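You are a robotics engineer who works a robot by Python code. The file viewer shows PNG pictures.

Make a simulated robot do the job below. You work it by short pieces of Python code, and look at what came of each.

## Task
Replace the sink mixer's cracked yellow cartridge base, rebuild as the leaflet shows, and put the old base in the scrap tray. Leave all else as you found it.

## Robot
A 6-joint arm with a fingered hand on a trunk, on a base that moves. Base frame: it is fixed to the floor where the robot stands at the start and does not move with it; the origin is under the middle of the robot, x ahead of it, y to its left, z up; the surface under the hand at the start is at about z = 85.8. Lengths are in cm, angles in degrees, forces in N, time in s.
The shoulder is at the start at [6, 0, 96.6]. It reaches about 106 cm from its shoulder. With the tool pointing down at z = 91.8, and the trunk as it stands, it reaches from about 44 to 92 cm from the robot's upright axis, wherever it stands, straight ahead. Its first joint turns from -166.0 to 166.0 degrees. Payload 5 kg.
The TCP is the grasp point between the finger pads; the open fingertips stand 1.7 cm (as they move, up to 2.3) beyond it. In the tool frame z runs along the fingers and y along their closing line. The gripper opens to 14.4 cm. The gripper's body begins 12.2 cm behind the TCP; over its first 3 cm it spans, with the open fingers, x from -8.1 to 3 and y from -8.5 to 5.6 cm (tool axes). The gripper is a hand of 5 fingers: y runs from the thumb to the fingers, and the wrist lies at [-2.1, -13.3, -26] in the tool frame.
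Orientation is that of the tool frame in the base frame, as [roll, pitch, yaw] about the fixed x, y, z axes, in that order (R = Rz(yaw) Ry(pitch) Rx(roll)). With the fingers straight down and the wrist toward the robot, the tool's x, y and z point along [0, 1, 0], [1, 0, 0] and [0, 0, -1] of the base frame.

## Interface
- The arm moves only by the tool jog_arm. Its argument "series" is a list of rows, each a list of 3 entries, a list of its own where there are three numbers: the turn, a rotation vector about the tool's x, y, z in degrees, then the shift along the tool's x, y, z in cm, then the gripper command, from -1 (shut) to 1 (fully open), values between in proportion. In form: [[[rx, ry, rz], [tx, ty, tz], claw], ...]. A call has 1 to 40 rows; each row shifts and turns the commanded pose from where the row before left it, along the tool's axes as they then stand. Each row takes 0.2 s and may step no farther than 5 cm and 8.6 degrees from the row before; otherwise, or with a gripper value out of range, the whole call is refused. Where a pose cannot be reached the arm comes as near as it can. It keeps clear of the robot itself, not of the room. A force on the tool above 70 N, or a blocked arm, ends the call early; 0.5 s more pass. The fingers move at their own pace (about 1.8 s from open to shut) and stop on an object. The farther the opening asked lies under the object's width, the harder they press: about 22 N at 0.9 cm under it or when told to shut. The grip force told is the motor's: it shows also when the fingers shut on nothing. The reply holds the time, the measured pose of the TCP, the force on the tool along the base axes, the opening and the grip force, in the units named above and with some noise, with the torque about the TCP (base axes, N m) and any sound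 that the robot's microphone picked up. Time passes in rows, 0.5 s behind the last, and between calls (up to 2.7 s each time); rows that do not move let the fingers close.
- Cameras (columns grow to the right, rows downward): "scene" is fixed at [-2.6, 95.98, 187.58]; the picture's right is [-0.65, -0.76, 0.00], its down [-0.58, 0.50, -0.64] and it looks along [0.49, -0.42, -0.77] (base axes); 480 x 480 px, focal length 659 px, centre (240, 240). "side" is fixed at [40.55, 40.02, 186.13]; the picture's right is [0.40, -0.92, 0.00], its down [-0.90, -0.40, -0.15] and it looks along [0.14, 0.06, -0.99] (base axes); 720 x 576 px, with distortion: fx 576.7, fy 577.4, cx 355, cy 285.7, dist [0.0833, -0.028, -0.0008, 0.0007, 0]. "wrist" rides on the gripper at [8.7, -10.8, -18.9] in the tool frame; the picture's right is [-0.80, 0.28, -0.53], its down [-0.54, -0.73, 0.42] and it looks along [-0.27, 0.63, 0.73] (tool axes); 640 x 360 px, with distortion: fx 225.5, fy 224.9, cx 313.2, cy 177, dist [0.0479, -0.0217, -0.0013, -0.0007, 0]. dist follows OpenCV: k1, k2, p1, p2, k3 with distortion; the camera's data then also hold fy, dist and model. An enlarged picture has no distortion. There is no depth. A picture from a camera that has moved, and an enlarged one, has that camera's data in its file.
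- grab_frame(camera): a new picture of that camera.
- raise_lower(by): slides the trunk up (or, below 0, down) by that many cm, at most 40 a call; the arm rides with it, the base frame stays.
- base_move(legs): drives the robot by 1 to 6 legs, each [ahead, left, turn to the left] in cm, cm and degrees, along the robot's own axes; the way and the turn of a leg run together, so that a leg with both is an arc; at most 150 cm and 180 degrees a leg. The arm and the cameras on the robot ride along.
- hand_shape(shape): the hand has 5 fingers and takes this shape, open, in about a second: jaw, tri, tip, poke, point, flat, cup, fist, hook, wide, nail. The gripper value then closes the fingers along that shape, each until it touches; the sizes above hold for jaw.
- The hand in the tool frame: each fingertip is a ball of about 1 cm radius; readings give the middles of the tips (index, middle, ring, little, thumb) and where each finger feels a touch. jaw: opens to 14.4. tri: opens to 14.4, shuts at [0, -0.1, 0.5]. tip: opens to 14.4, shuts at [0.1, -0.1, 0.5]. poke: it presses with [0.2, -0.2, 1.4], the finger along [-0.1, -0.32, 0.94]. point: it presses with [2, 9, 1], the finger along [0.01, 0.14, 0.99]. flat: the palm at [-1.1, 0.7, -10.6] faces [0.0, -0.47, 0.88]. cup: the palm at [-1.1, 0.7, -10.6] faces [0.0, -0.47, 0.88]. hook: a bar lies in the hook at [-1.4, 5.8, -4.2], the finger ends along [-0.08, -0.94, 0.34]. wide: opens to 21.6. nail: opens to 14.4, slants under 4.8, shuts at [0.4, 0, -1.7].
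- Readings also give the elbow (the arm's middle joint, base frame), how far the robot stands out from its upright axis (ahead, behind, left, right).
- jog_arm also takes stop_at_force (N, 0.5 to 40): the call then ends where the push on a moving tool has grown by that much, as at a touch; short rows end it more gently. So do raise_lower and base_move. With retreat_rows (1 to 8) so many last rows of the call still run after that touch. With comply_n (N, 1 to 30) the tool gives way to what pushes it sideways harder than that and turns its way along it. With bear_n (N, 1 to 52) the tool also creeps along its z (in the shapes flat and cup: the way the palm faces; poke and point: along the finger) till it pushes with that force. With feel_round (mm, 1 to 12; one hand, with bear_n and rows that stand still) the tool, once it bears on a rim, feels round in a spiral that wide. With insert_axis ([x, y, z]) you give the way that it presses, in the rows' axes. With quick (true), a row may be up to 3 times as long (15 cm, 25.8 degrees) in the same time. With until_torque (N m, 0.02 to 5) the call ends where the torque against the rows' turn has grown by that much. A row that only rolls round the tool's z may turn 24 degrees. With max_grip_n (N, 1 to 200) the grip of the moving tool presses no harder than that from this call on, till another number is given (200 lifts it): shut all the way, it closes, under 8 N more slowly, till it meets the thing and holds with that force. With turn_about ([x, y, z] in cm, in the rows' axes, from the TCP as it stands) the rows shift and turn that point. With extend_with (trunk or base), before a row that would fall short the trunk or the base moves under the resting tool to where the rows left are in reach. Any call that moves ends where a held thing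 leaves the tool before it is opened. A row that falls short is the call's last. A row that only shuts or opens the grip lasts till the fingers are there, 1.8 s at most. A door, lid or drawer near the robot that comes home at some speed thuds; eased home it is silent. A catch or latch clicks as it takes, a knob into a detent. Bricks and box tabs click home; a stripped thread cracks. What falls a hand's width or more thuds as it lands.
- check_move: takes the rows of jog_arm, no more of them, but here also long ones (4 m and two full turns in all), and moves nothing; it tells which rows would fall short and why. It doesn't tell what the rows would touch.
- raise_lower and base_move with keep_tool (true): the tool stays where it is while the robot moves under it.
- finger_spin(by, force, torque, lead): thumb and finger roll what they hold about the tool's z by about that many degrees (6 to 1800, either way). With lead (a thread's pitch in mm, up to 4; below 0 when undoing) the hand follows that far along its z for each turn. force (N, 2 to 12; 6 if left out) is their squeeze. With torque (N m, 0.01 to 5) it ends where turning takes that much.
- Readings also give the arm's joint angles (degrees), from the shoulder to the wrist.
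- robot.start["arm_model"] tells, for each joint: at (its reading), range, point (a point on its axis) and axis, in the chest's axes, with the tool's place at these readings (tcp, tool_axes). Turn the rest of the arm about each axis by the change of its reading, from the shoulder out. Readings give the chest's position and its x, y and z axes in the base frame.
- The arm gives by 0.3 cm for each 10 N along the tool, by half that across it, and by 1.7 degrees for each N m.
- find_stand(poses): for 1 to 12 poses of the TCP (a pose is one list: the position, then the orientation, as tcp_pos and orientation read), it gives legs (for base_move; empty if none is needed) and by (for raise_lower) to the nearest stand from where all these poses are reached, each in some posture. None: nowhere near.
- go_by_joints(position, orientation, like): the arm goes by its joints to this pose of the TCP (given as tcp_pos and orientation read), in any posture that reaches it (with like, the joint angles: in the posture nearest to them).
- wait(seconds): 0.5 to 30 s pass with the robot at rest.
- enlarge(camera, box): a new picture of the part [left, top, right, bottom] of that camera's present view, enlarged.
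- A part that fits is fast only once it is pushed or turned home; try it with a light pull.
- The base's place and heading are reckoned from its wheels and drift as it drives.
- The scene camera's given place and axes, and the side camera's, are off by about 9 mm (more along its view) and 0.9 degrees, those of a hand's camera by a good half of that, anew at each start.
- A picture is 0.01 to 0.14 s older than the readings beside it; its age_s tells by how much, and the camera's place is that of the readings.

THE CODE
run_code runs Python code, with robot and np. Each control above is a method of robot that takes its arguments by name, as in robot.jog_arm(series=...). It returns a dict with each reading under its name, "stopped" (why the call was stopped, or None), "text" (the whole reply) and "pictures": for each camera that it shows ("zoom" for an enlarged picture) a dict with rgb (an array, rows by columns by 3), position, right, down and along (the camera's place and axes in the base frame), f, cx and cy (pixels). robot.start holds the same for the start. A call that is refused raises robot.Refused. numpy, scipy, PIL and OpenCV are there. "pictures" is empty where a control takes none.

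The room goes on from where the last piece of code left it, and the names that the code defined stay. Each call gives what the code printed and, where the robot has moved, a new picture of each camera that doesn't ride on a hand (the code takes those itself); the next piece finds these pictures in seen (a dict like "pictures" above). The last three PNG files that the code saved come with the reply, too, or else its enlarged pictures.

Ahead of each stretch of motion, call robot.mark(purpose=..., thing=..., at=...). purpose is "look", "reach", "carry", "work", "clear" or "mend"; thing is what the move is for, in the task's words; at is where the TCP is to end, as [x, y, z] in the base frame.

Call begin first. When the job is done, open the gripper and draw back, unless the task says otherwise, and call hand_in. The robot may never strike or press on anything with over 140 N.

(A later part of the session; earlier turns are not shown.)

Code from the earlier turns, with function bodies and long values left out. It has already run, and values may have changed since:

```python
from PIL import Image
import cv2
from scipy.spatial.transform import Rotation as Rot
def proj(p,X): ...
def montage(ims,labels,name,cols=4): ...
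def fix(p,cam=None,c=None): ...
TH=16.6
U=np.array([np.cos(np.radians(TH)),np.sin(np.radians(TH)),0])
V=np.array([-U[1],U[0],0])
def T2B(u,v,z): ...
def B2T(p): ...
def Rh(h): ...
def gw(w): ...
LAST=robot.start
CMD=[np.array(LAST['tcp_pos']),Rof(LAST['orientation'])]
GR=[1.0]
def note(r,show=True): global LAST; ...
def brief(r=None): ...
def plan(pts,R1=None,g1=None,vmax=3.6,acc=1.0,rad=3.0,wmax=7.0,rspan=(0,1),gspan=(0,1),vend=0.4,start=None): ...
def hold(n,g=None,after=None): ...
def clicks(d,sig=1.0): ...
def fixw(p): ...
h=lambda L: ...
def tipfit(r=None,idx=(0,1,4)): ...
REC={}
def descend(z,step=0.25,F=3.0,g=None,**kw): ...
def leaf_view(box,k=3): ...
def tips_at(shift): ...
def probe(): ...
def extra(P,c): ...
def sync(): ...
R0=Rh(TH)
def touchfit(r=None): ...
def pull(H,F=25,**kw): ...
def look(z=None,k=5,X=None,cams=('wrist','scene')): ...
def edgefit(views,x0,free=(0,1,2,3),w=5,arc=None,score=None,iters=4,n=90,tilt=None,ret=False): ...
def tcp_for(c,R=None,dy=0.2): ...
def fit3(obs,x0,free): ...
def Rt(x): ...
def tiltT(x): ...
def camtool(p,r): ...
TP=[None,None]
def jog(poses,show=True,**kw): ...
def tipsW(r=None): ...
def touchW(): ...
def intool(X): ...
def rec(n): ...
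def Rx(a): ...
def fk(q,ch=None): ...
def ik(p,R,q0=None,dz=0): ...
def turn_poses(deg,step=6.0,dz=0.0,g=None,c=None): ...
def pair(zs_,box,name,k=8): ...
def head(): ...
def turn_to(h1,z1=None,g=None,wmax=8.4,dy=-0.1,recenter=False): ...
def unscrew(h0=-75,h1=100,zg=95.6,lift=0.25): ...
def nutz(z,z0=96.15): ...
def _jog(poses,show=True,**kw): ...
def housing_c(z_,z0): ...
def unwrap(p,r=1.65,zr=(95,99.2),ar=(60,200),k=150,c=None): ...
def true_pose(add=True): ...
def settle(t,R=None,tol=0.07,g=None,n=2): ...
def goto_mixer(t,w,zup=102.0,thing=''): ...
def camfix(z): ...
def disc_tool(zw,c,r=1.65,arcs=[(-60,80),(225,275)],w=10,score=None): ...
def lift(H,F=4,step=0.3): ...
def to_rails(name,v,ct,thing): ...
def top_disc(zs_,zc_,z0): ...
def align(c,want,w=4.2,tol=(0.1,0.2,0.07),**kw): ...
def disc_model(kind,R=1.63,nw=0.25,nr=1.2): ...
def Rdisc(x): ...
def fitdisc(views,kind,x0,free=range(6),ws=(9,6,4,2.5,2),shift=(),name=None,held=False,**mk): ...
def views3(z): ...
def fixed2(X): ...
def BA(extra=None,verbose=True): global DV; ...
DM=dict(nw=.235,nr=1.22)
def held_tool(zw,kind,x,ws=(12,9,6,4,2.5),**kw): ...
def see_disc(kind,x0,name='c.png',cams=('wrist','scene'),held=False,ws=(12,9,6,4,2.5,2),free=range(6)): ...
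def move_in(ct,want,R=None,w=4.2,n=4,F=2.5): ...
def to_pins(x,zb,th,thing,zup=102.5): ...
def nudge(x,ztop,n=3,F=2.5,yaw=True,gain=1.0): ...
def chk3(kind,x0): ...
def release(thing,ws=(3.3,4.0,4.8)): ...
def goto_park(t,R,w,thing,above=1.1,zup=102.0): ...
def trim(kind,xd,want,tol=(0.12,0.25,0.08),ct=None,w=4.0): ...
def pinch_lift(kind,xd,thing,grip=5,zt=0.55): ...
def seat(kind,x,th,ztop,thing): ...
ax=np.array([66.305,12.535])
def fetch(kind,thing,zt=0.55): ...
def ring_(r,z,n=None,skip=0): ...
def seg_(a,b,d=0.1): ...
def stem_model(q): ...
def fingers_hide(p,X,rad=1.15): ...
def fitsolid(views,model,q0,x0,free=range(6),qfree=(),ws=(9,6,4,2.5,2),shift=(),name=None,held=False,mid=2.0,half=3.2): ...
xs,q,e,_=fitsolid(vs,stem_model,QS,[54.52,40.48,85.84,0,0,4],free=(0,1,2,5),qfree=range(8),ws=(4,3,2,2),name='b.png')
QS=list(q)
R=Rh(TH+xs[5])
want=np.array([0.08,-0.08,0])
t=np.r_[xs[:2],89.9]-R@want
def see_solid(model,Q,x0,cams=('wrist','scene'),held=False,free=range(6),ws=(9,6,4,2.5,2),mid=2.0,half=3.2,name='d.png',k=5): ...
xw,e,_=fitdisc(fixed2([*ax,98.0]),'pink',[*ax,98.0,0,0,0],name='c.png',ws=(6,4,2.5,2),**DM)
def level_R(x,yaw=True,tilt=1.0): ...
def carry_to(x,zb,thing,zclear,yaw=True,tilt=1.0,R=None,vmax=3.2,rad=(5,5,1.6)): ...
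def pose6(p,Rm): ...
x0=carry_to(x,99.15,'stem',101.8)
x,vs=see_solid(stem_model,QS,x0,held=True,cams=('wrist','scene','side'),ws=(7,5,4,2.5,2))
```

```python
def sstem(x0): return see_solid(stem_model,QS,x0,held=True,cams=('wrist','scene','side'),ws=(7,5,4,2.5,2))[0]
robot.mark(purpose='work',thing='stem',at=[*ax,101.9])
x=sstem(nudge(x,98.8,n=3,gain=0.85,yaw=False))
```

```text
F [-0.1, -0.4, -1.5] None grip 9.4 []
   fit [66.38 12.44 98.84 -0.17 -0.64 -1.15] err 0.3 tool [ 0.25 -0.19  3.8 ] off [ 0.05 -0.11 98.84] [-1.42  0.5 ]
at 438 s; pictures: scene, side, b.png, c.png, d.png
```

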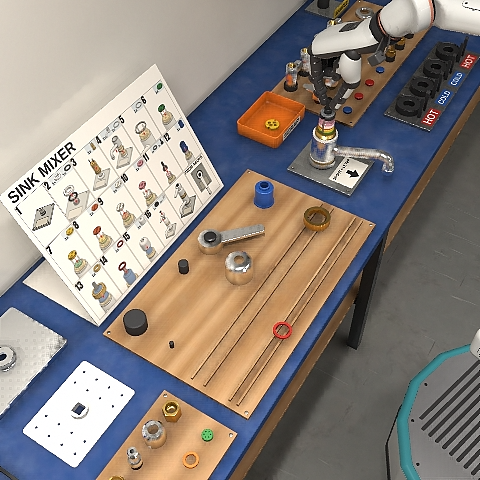

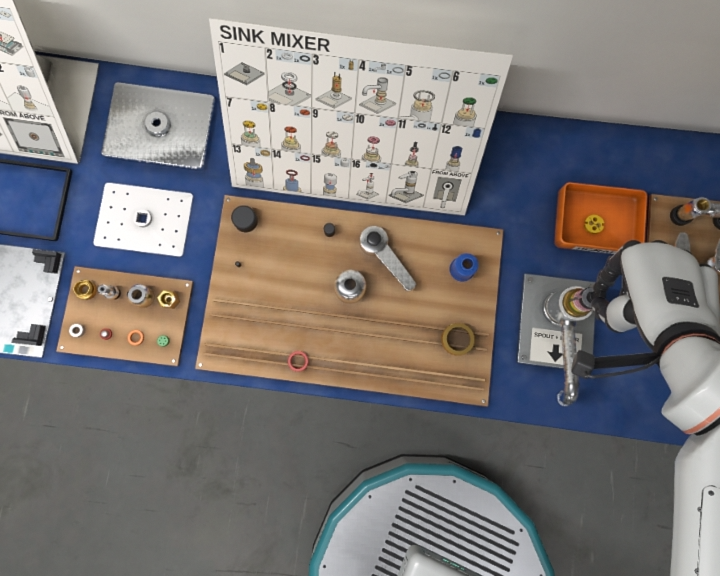

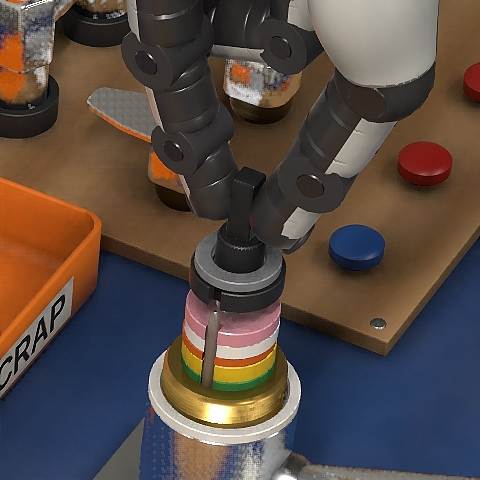

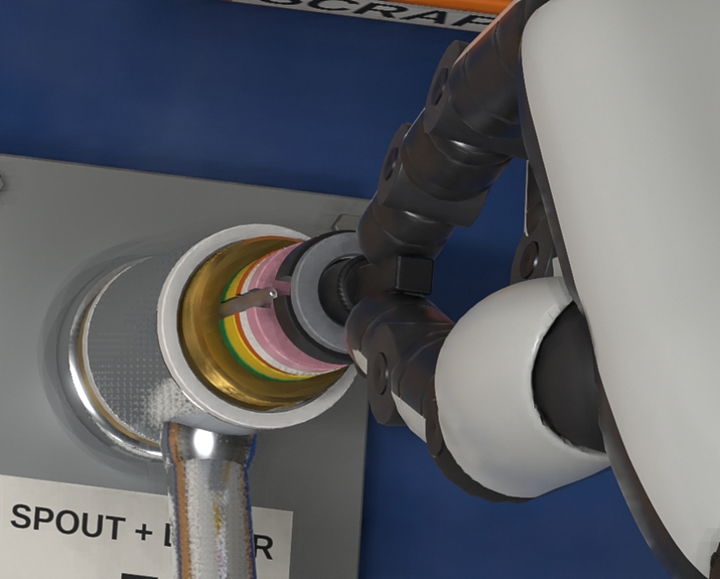

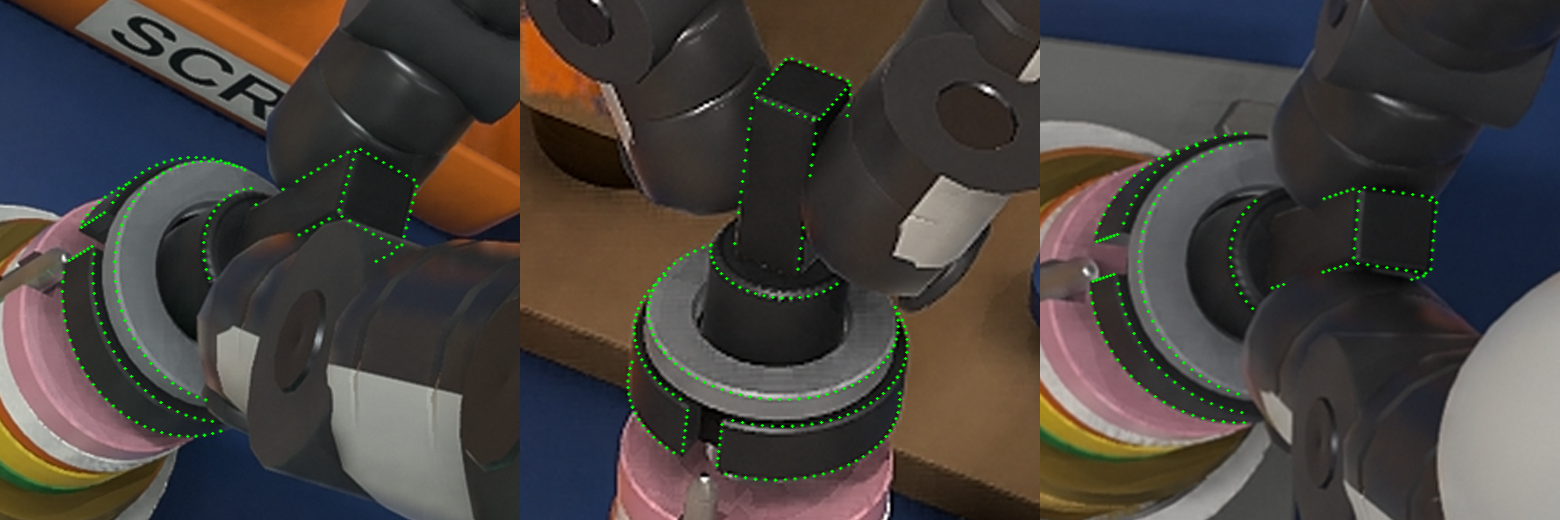

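```python
x0=nudge(x,97.85,n=6,gain=0.85,F=2.8); x0[2]=max(x0[2],98.0)
x=sstem(x0); brief()
```

```text
command moved by [ 0.02 -0.02  0.17] 0.03
   F [1.4, 0.8, 1.3] stopped in row 6: the force on the tool changed by as much as was asked; the commanded pose now lies on the row's line, as far along as the tool got grip 9.5 []
   fit [66.3  12.51 98.1  -0.02 -2.2   0.69] err 0.3 tool [ 0.21 -0.1   3.9 ] off [-0.01 -0.03 98.1 ] [ 0.19 -3.24]
t 440.1 tcp [66.39, 12.32, 101.99] ori [178.2, 0.3, 104.1] F [1.4, 0.8, 1.3] M [-0.01, -0.01, 0.01] w 0.44 gf 9.5 stop stopped in row 6: the force on the tool changed by as much as was asked; the commanded pose now lies on the row's line, as far along as the tool got
    fingertips: [[0.21, 0.98, 0.61], [-1.23, -0.31, -8.3], [-3.6, -0.61, -9.26], [-5.28, -0.75, -10.06], [0.08, -1.52, 0.38]]
    touch: [[0.23, 0.3, 0.58], -, -, -, [0.16, -0.7, 0.4]]
    joint angles: [-8.3, 4.1, 0.0, 96.8, -7.2, 47.2, -20.8]
    joints allow a turn about the tool's z of: [120.0, -100.0]
    stopped in row 6: the force on the tool changed by as much as was asked; the commanded pose now lies on the row's line, as far along as the tool got
at 446 s; pictures: scene, side, b.png, c.png, d.png
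```

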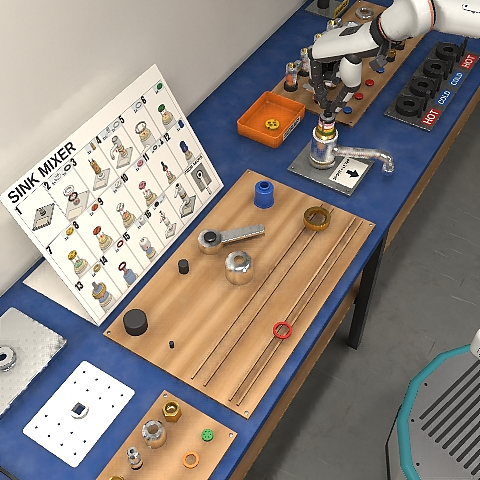

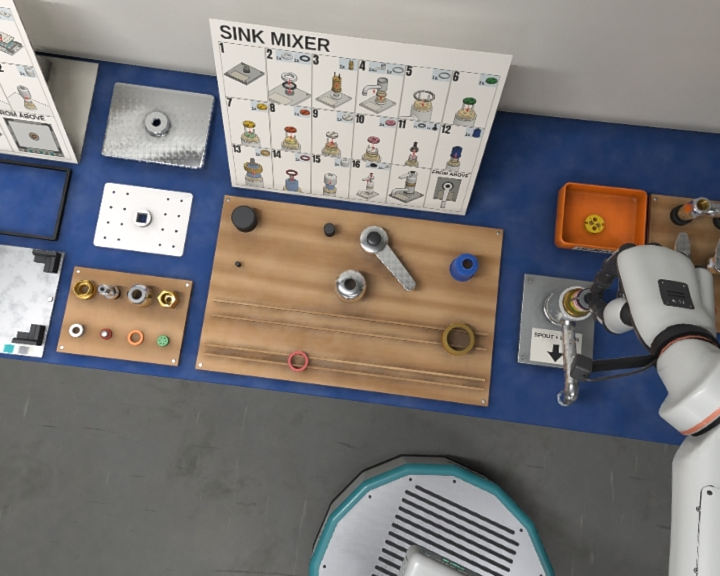

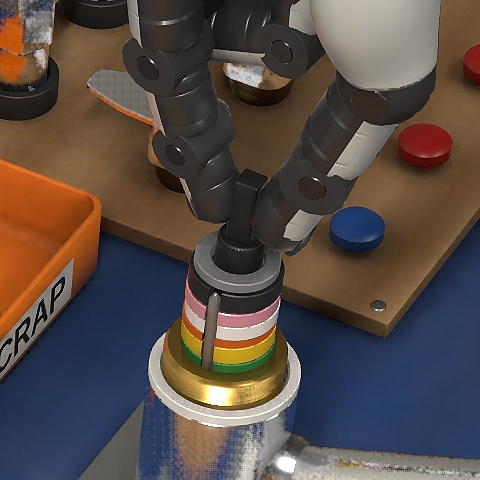

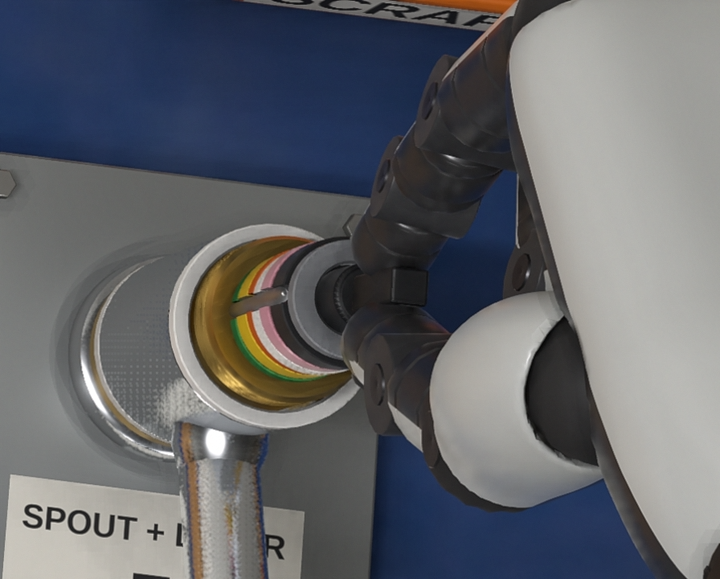

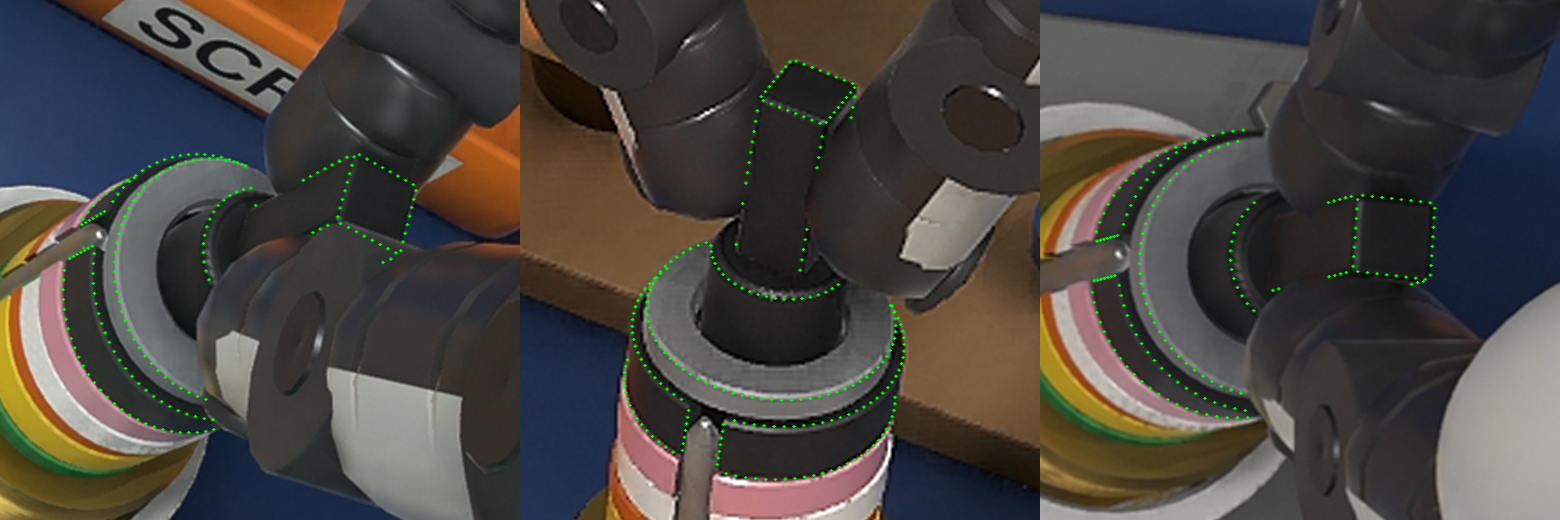

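```python
def crops(vs,X,half,name,S=640):
    ims=[]
    for p in vs:
        c=proj(p,X); hw=half*p['f']/np.linalg.norm(X-p['position']); k=S/2/hw
        M=np.array([[k,0,S/2-k*c[0]],[0,k,S/2-k*c[1]]]); ims.append(Image.fromarray(cv2.warpAffine(p['rgb'],M,(S,S),flags=cv2.INTER_CUBIC)))
    montage(ims,['']*len(ims),name,cols=len(ims))
for k in REC:
    if any(s in k for s in('hous','nut','dome','lever','red','ring')): 
        r=REC[k]; print(k,r[0],round(np.degrees(np.arctan2(r[1][1,1],r[1][0,1])),1),r[2]['tcp_pos'],r[2]['grip_width'],r[2]['grip_force'],r[2].get('touch'), r[3] if len(r)>3 else '')
Xh=np.array([66.2,30.2,88.2]); vh=fixed2(Xh); crops(vh,Xh,3.4,'a.png')
Xn=np.array([54.55,26.7,87.3]); vn=fixed2(Xn); crops(vn,Xn,3.4,'b.png')
```

```text
lever_pick [ 66.32  12.36 102.7 ] -45.0 [66.29, 12.34, 102.66] 4.03 16.2 [[1.01, 2.16, 0.59], [-0.94, 2.1, 0.48], None, None, [0.07, -2.61, 0.37]] 
lever_place [64.47 46.39 87.55] -0.5 [64.47, 46.39, 87.55] 3.78 16.2 [[1.05, 2.32, 0.6], [-0.93, 2.1, 0.67], None, None, [0.11, -2.56, 0.44]] 
dome_pick [66.37 12.43 98.9 ] 16.6 [66.26, 12.48, 98.99] 4.34 16.4 [[1.13, 2.54, 0.65], [-1.13, 2.37, 0.6], None, None, [0.02, -2.76, 0.38]] 
dome_place [54.97 46.63 88.78] 16.6 [55.01, 46.72, 88.76] 4.24 16.2 [[1.14, 2.52, 0.66], [-1.09, 2.42, 0.55], None, None, [0.13, -2.67, 0.45]] 
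red_pick [ 66.06  12.37 100.88] 16.6 [65.94, 12.28, 101.01] 2.71 9.0 [[1.05, 1.7, 0.78], [-0.59, 1.94, 1.22], None, None, [-0.01, -1.36, 0.82]] 
red_place [40.24 49.35 87.57] 16.6 [40.06, 49.43, 87.56] 2.8 5.6 [[0.13, 1.6, 0.54], None, None, None, [0.25, -1.71, 0.39]] [40.09 49.44 87.58]
nut_pick [66.3  12.44 95.55] 16.6 [66.43, 12.26, 95.49] 4.57 21.3 [[1.0, 2.48, 0.61], [-1.11, 2.45, 0.47], None, None, [0.12, -2.81, 0.41]] [66.38 12.33 95.38]
nut_free [66.17 12.48 96.63] 99.9 [66.13, 12.45, 96.52] 4.4 17.9 [[1.05, 2.38, 0.62], [-1.05, 2.22, 0.52], None, None, [0.15, -2.92, 0.38]] [66.25 12.59 96.55]
nut_place [54.51 26.69 87.67] 16.6 [54.55, 26.74, 87.82] 4.44 17.9 [[1.08, 2.27, 0.48], [-1.0, 2.24, 0.51], None, None, [0.1, -3.05, 0.4]] [54.56 26.71 87.76]
housing_pick [66.17 12.37 98.64] 16.6 [66.07, 12.44, 98.88] 3.06 7.1 [[0.77, 1.91, 0.57], [-0.84, 1.7, 0.47], None, None, [-0.05, -1.8, 0.38]] [66.08 12.34 98.73]
housing_place [66.05 30.12 89.11] 16.6 [66.04, 30.21, 89.35] 2.93 10.4 [[0.78, 1.8, 0.6], [-0.91, 1.69, 0.5], None, None, [0.03, -1.74, 0.36]] [66.14 30.15 89.31]
at 450 s; pictures: a.png, b.png
```

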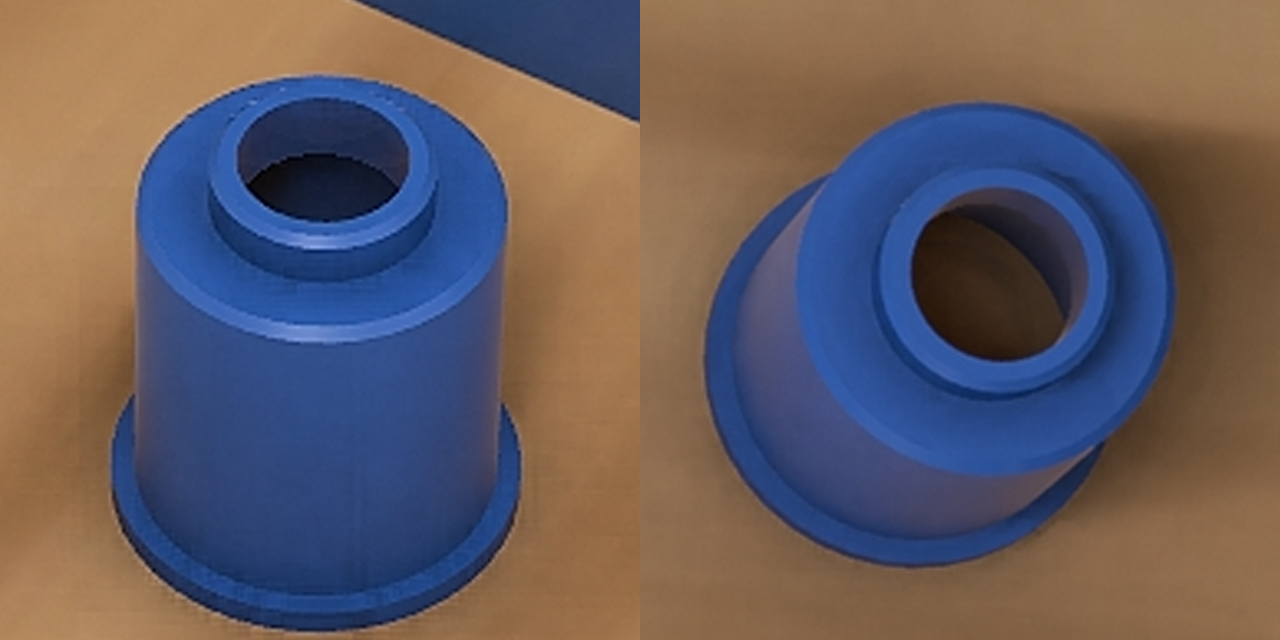

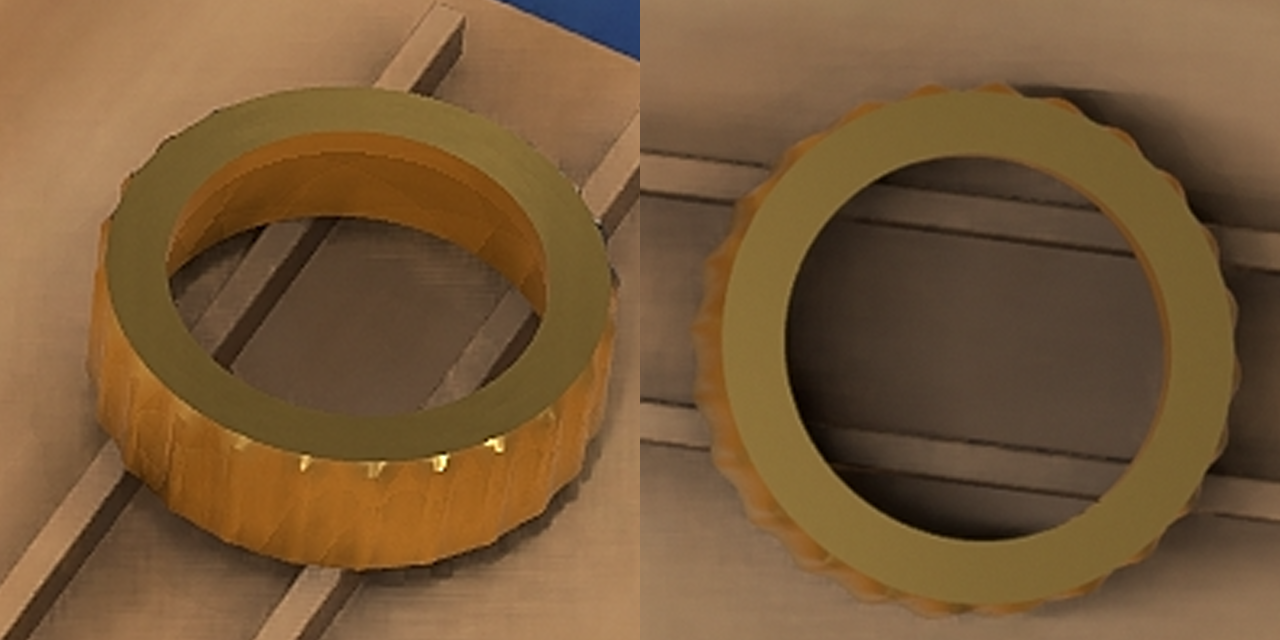

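```python
def rev_ins(parts):
    def ins(Q,m=0.03):
        r=np.hypot(Q[...,0],Q[...,1]); z=Q[...,2]; o=np.zeros(r.shape,bool)
        for r0,r1,z0,z1 in parts: o|=(r>r0+m)&(r<r1-m)&(z>z0+m)&(z<z1-m)
        return o
    return ins
def housing_model(q):
    Rf,hf,Rb,hb,Ri,H=q
    E=[ring_(Rf,0,110),ring_(Rf,hf,110),ring_(Rb,hb,100),ring_(Ri,H,60)]
    return np.vstack([e[0] for e in E]),np.vstack([e[1] for e in E]),rev_ins([(1.7,Rf,0,hf),(1.7,Rb,0,hb),(Ri,Rb-.1,hb-.4,hb+.12),(Ri,1.15,hb-.4,H)])
QH=[2.17,0.3,1.95,4.16,0.9,4.85]
xh,q,e,_=fitsolid(vh,housing_model,QH,[66.1,30.2,85.85],free=(0,1),ws=(12,9,6,4,2.5)); print(xh,e)
xh,q,e,_=fitsolid(vh,housing_model,QH,xh,free=(0,1,2),qfree=range(6),ws=(5,4,2.5,2),name='a.png',mid=2.4,half=3.4); print(xh,q,e); QH=list(q)
def nut_model(q):
    Ro,Ri,H,Rb=q
    E=[ring_(Ro,H,130),ring_(Ri,H,110)]
    return np.vstack([e[0] for e in E]),np.vstack([e[1] for e in E]),rev_ins([(2.2,Ro,0,H),(Ri,Ro,H-.3,H)])
QN=[2.7,2.03,1.7,2.75]
xn,q,e,_=fitsolid(vn,nut_model,QN,[54.45,26.55,86.47],free=(0,1),ws=(14,9,6,4,2.5)); print(xn,e)
xn,q,e,_=fitsolid(vn,nut_model,QN,xn,free=(0,1,2,3,4),qfree=(0,1),ws=(5,4,2.5,2),name='b.png',mid=1,half=3.4); print(xn,q,e); QN=list(q)
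```

```text
[66.13 30.28 85.85  0.    0.    0.  ] 0.43
[66.15 30.27 85.83  0.    0.    0.  ] [2.2  0.27 1.95 4.16 0.9  4.89] 0.22
[54.29 26.54 86.47  0.    0.    0.  ] 0.82
[54.25 26.56 86.51  0.1  -0.02  0.  ] [2.65 1.99 1.7  2.75] 0.23
at 450 s; pictures: a.png, b.png
```

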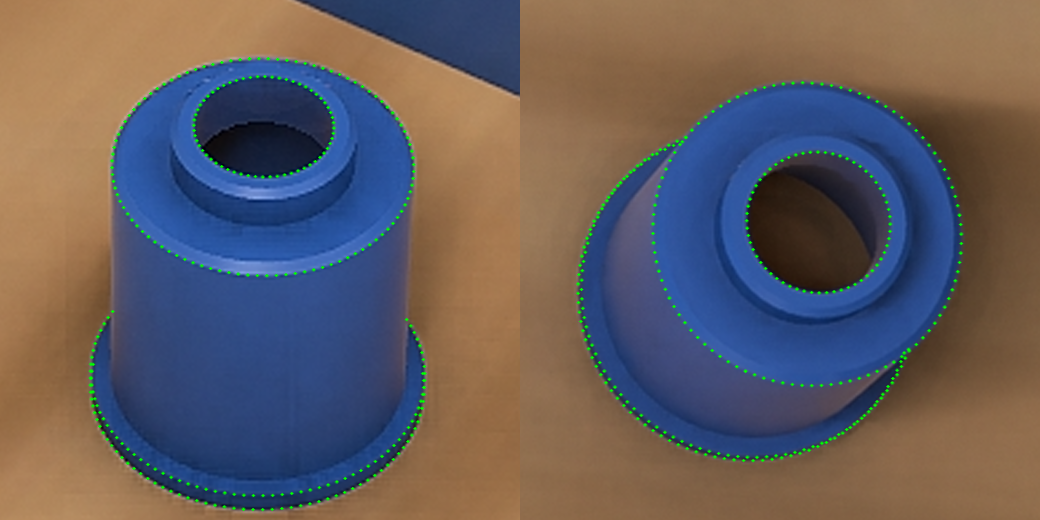

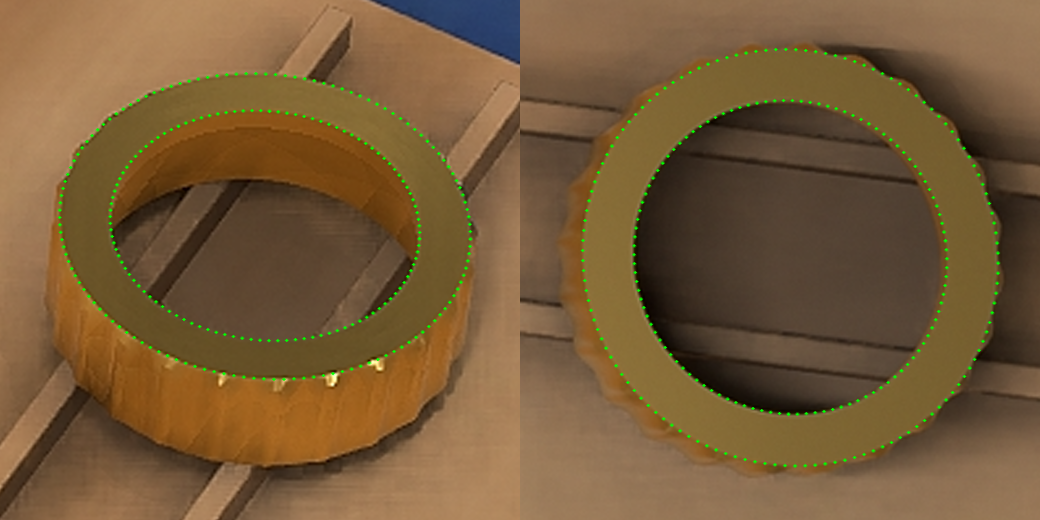

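```python
robot.mark(purpose='clear',thing='stem',at=(CMD[0]+[0,0,4.8]).tolist())
o=[(CMD[0],CMD[1],gw(w)) for w in (0.6,1.2,2.0,2.8)]; GR[0]=gw(2.8)
jog(o+plan([CMD[0]+[0,0,3],np.r_[CMD[0][:2]+2.0*V[:2],107]],R0,gw(4.0),rad=1.5,acc=0.8),show=False)
brief(note(robot.hand_shape(shape='tri'),False)); GR[0]=1.0
t=np.r_[xh[:2],89.3]-R0@np.array([-0.02,0.05,0])
robot.mark(purpose='reach',thing='blue housing',at=t.tolist())
jog(plan([[t[0],t[1]-3,106],[t[0],t[1],98],t+[0,0,1.0]],R0,gw(5.8),rad=[6,4],gspan=(0.1,0.75),acc=0.8,vend=0.3))
x,vs=see_solid(housing_model,QH,xh,cams=('wrist',),held=True,free=(0,1),mid=2.4,half=3.4); print(intool(xh[:3]))
xs2,q,e,_=fitsolid(fixed2([*ax,100]),stem_model,QS,[*ax,98.0,0,0,0],ws=(5,4,2.5,2),name='c.png'); print(xs2,e)
```

```text
t 454.1 tcp [65.67, 14.27, 106.98] ori [-180.0, -0.3, 106.7] F [0.5, 0.1, 0.3] M [0.01, 0.01, -0.02] w 13.33 gf 0.1 stop None
    fingertips: [[1.15, 7.83, 0.51], [-1.3, 7.43, 0.81], [-3.65, -0.99, -7.87], [-5.14, -1.15, -8.83], [0.02, -7.96, 0.22]]
    joint angles: [-9.8, 5.1, 0.0, 88.3, -9.9, 58.4, -24.7]
t 457.3 tcp [66.19, 30.23, 90.16] ori [-180.0, -0.1, 106.6] F [-0.5, -0.1, 0.0] M [0.03, 0.0, -0.04] w 5.92 gf 0.1 stop None
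    fingertips: [[1.18, 4.0, 0.62], [-1.14, 3.85, 0.65], [-3.52, -1.0, -7.84], [-5.14, -1.15, -8.83], [0.04, -4.14, 0.38]]
    joint angles: [-26.8, 17.8, 0.0, 95.7, -21.0, 35.3, 9.5]
    joints allow a turn about the tool's z of: [110.0, -110.0]
    cmd [66.09 30.26 90.29] true [66.24 30.2  90.24] dT [ 0.12 -0.1  -0.06] drot [ 0.03  0.01 -0.05]
   fit [66.15 30.24 85.83  0.    0.    0.  ] err 0.17 tool [ 0.06 -0.07  4.41] off [ 4.91 17.01 85.83] []
[ 0.09 -0.07  4.41]
[66.24 12.59 98.25  0.19  0.14  1.23] 0.28
at 457 s; pictures: scene, side, a.png, d.png, c.png
```

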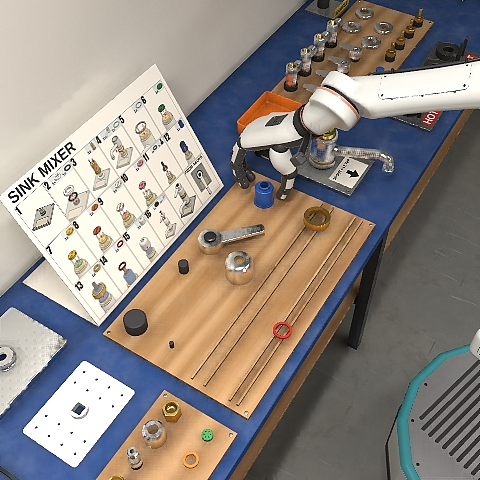

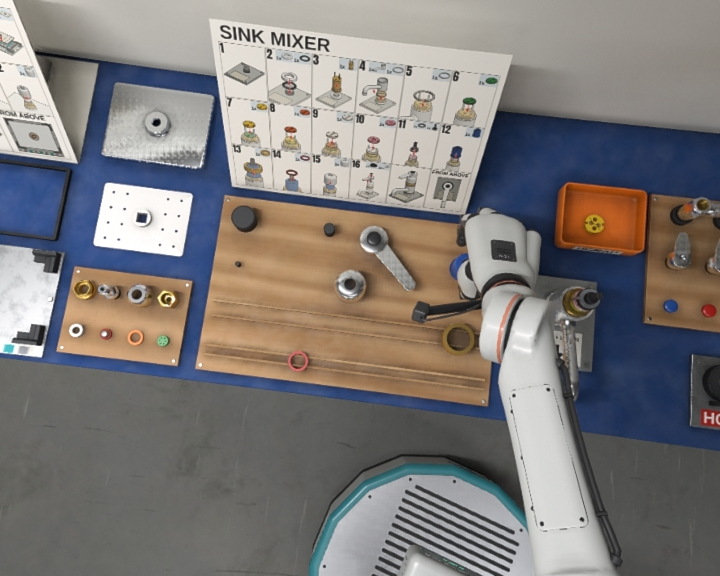

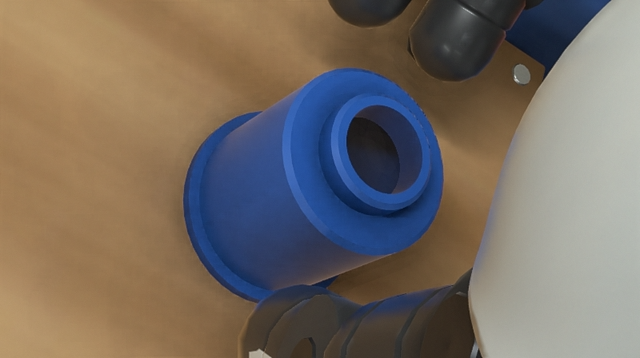

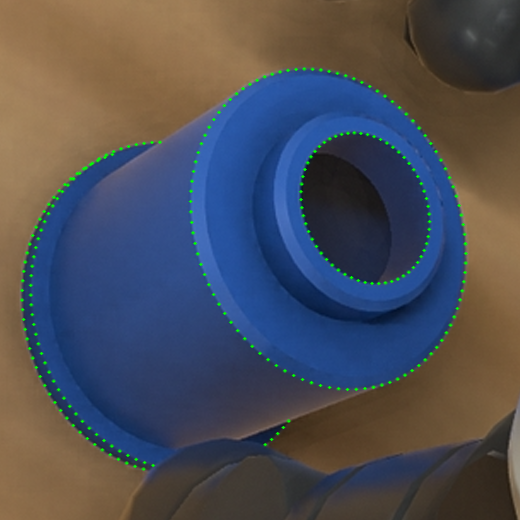

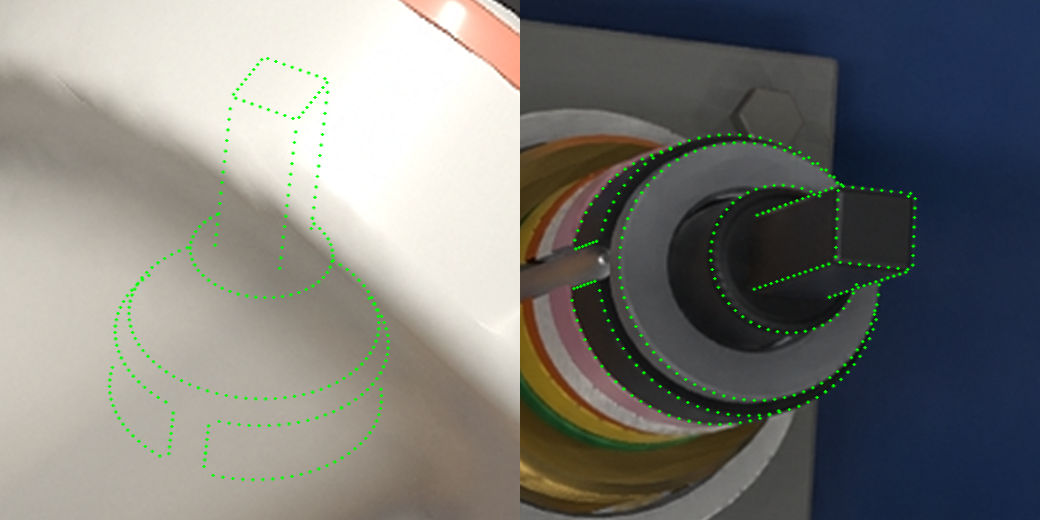

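```python
move_in(np.array([0.07,-0.07,4.41]),np.array([0.0,0.03,3.4]),w=5.0,n=3)
print(LAST['stopped'],intool(xh[:3]))
jog(hold(3,-1),max_grip_n=10,show=False); brief()
robot.mark(purpose='carry',thing='blue housing',at=[*ax,98.75])
jog([(CMD[0]+[0,0,d],CMD[1],-1) for d in (0.15,0.4,0.8,1.4)],show=False); brief()
x0=xh.copy(); x0[2]+=1.4
x,vs=see_solid(housing_model,QH,x0,held=True,mid=2.4,half=3.4)
```

```text
None [-0.03  0.02  3.34]
t 460.1 tcp [66.11, 30.29, 89.19] ori [-180.0, -0.1, 106.6] F [0.0, 0.2, 0.1] M [0.02, -0.03, 0.03] w 3.09 gf 7.6 stop None
    mean force: [0.16, -0.04, 0.24]
    fingertips: [[1.27, 2.48, 0.62], [-1.13, 2.41, 0.56], [-3.5, -1.01, -8.52], [-5.06, -0.96, -9.36], [0.11, -2.83, 0.38]]
    touch: [[0.83, 1.69, 0.44], [-0.87, 1.66, 0.53], -, -, [-0.01, -1.89, 0.43]]
    joint angles: [-26.9, 18.2, 0.0, 96.6, -21.3, 33.7, 10.8]
    joints allow a turn about the tool's z of: [110.0, 0.0]
t 461.3 tcp [66.14, 30.35, 90.66] ori [-180.0, -0.1, 106.6] F [-0.4, -0.4, -0.2] M [0.04, 0.02, 0.01] w 3.02 gf 8.0 stop None
    fingertips: [[1.27, 2.48, 0.62], [-1.26, 2.35, 0.53], [-3.6, -0.61, -9.35], [-5.26, -0.8, -10.05], [0.11, -2.83, 0.38]]
    touch: [[0.78, 1.73, 0.63], [-0.9, 1.76, 0.5], -, -, [0.0, -1.85, 0.42]]
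    joint angles: [-27.0, 17.5, 0.0, 95.5, -21.2, 35.9, 9.5]
    joints allow a turn about the tool's z of: [110.0, -110.0]
   fit [66.17 30.35 87.35  0.09  1.17 -0.24] err 0.53 tool [-0.02 -0.05  3.29] off [ 4.96 17.11 87.35] []
at 461 s; pictures: scene, side, a.png, b.png, d.png
```

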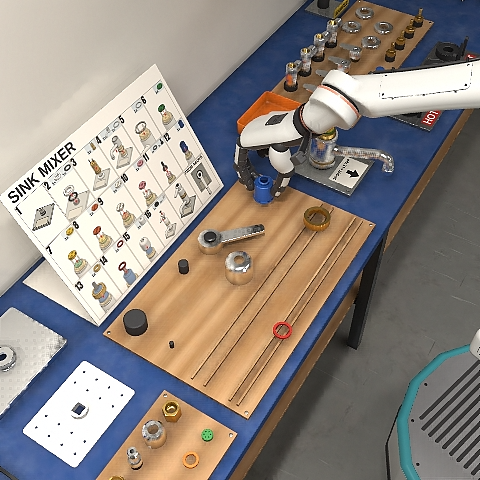

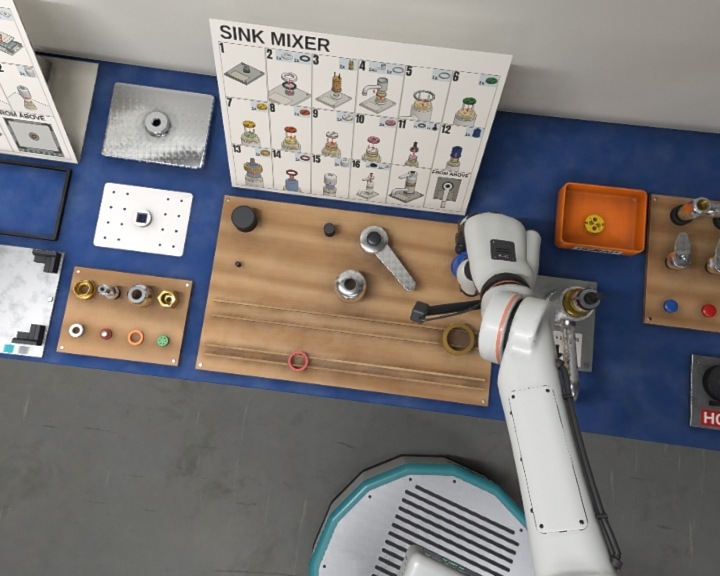

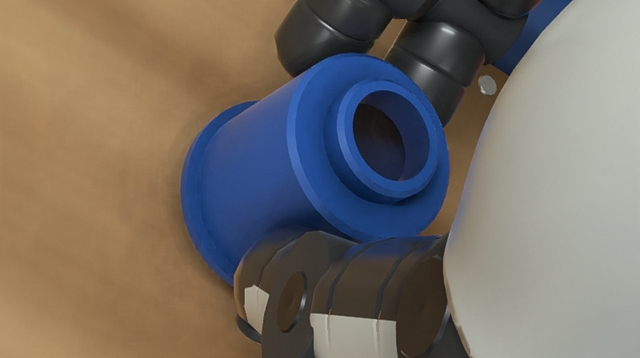

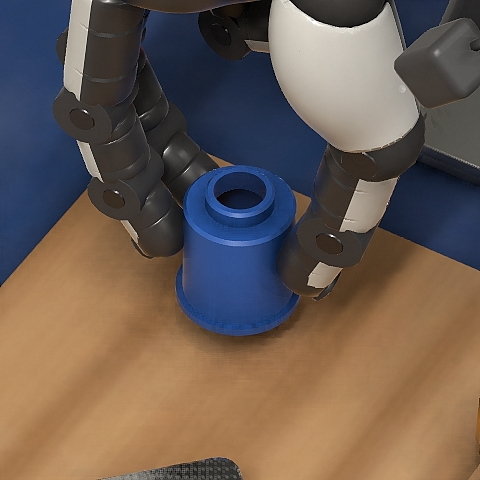

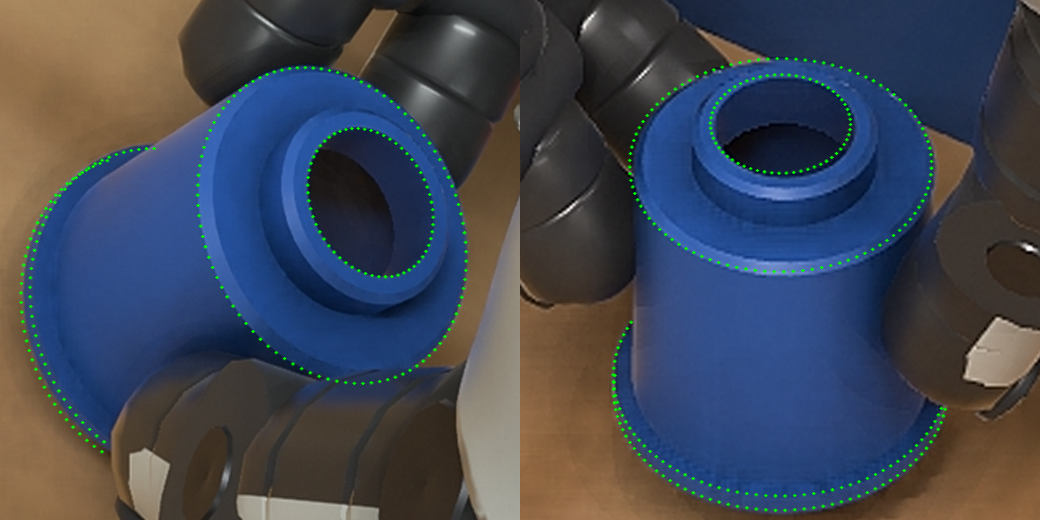

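```python
x[5]=0
x0=carry_to(x,100.1,'blue housing',104.6,yaw=False,tilt=0.7,rad=(5,4,1.3)); print(x0)
def shous(x0): return see_solid(housing_model,QH,x0,held=True,cams=('wrist','scene','side'),ws=(7,5,4,2.5,2),free=range(5),mid=1.6,half=4.0)
x,vs=shous(x0)
unwrap(vs[1],r=1.64,zr=(95,99.4),ar=(60,200)).save('c.png')
```

```text
t 464.9 tcp [66.05, 12.76, 103.32] ori [179.2, 0.2, 106.7] F [0.8, 0.3, 0.2] M [-0.02, -0.01, 0.02] w 3.01 gf 9.9 stop None
    fingertips: [[1.28, 2.43, 0.56], [-1.26, 2.35, 0.53], [-3.6, -0.61, -9.35], [-5.26, -0.8, -10.05], [-0.16, -2.59, 0.43]]
    touch: [[0.87, 1.72, 0.52], [-0.91, 1.75, 0.59], -, -, [-0.06, -1.93, 0.4]]
    joint angles: [-8.1, 4.7, 0.0, 93.8, -6.2, 51.5, -25.8]
    joints allow a turn about the tool's z of: [120.0, -100.0]
    cmd [ 66.29  12.57 103.39] true [ 66.12  12.7  103.37] dT [-0.13  0.18 -0.03] drot [-0.13  0.01  0.09]
[ 66.12  12.67 100.07  -0.21   0.37   0.06]
   fit [ 66.26  12.67 100.11   0.56  -0.38   0.06] err 0.22 tool [-0.06  0.09  3.26] off [ -0.     0.14 100.11] [-2.9   0.76]
at 465 s; pictures: scene, side, b.png, d.png, c.png
```

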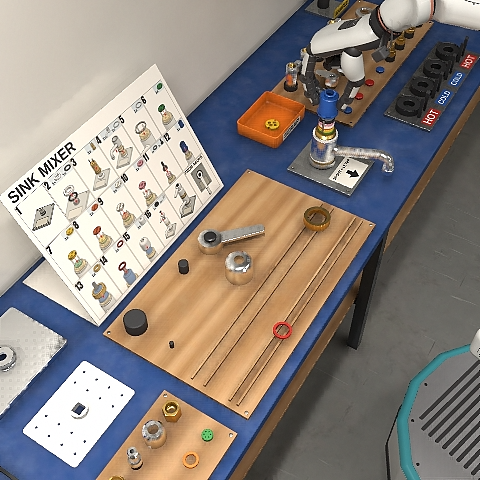

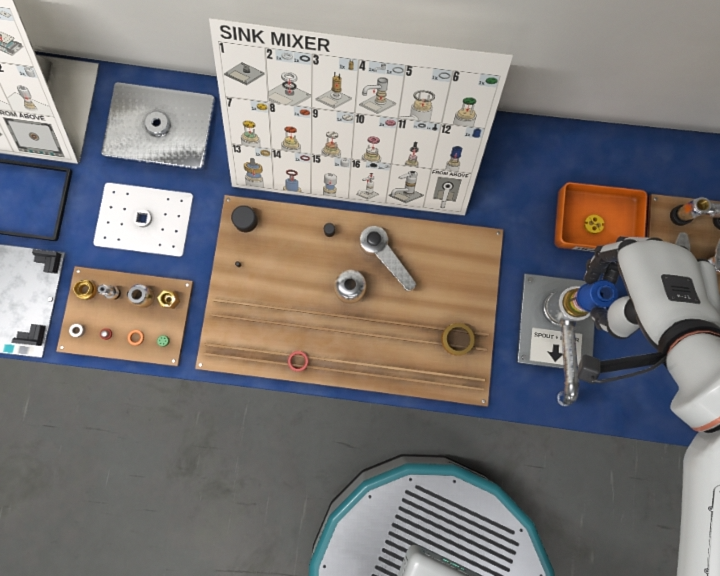

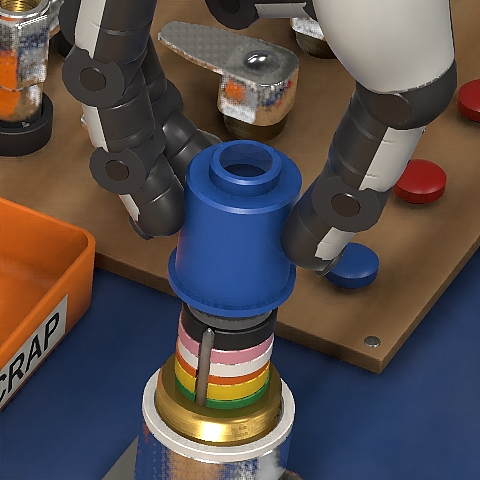

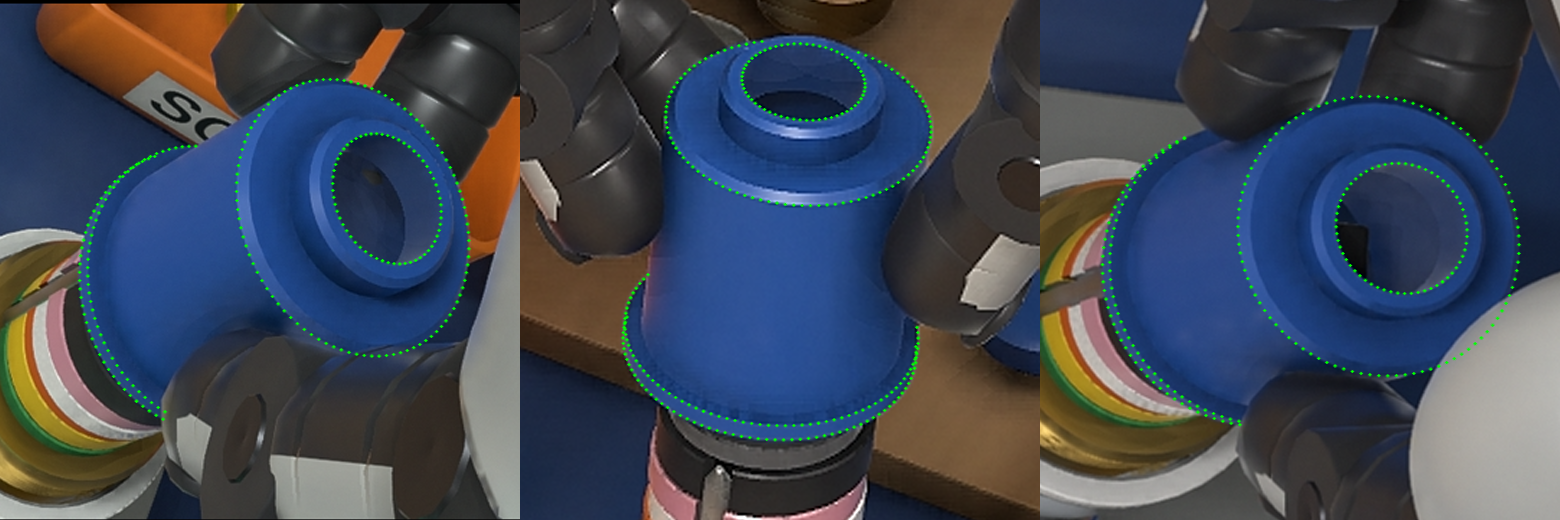

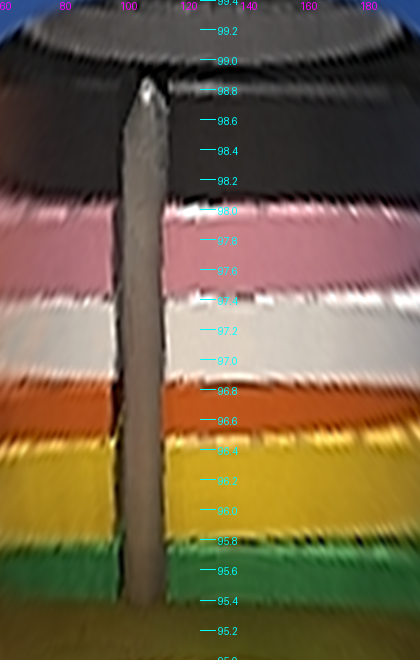

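```python
robot.mark(purpose='work',thing='blue housing',at=[*ax,98.6])
x,vs=shous(nudge(x,99.15,n=4,gain=0.8,yaw=False))
```

```text
F [-0.4, -0.5, -0.7] None grip 9.6 []
   fit [66.43 12.44 99.18 -0.23 -0.87  0.06] err 0.22 tool [-0.03  0.11  3.18] off [ 0.09 -0.12 99.18] [-2.5   4.35]
at 466 s; pictures: scene, side, b.png, c.png, d.png
```

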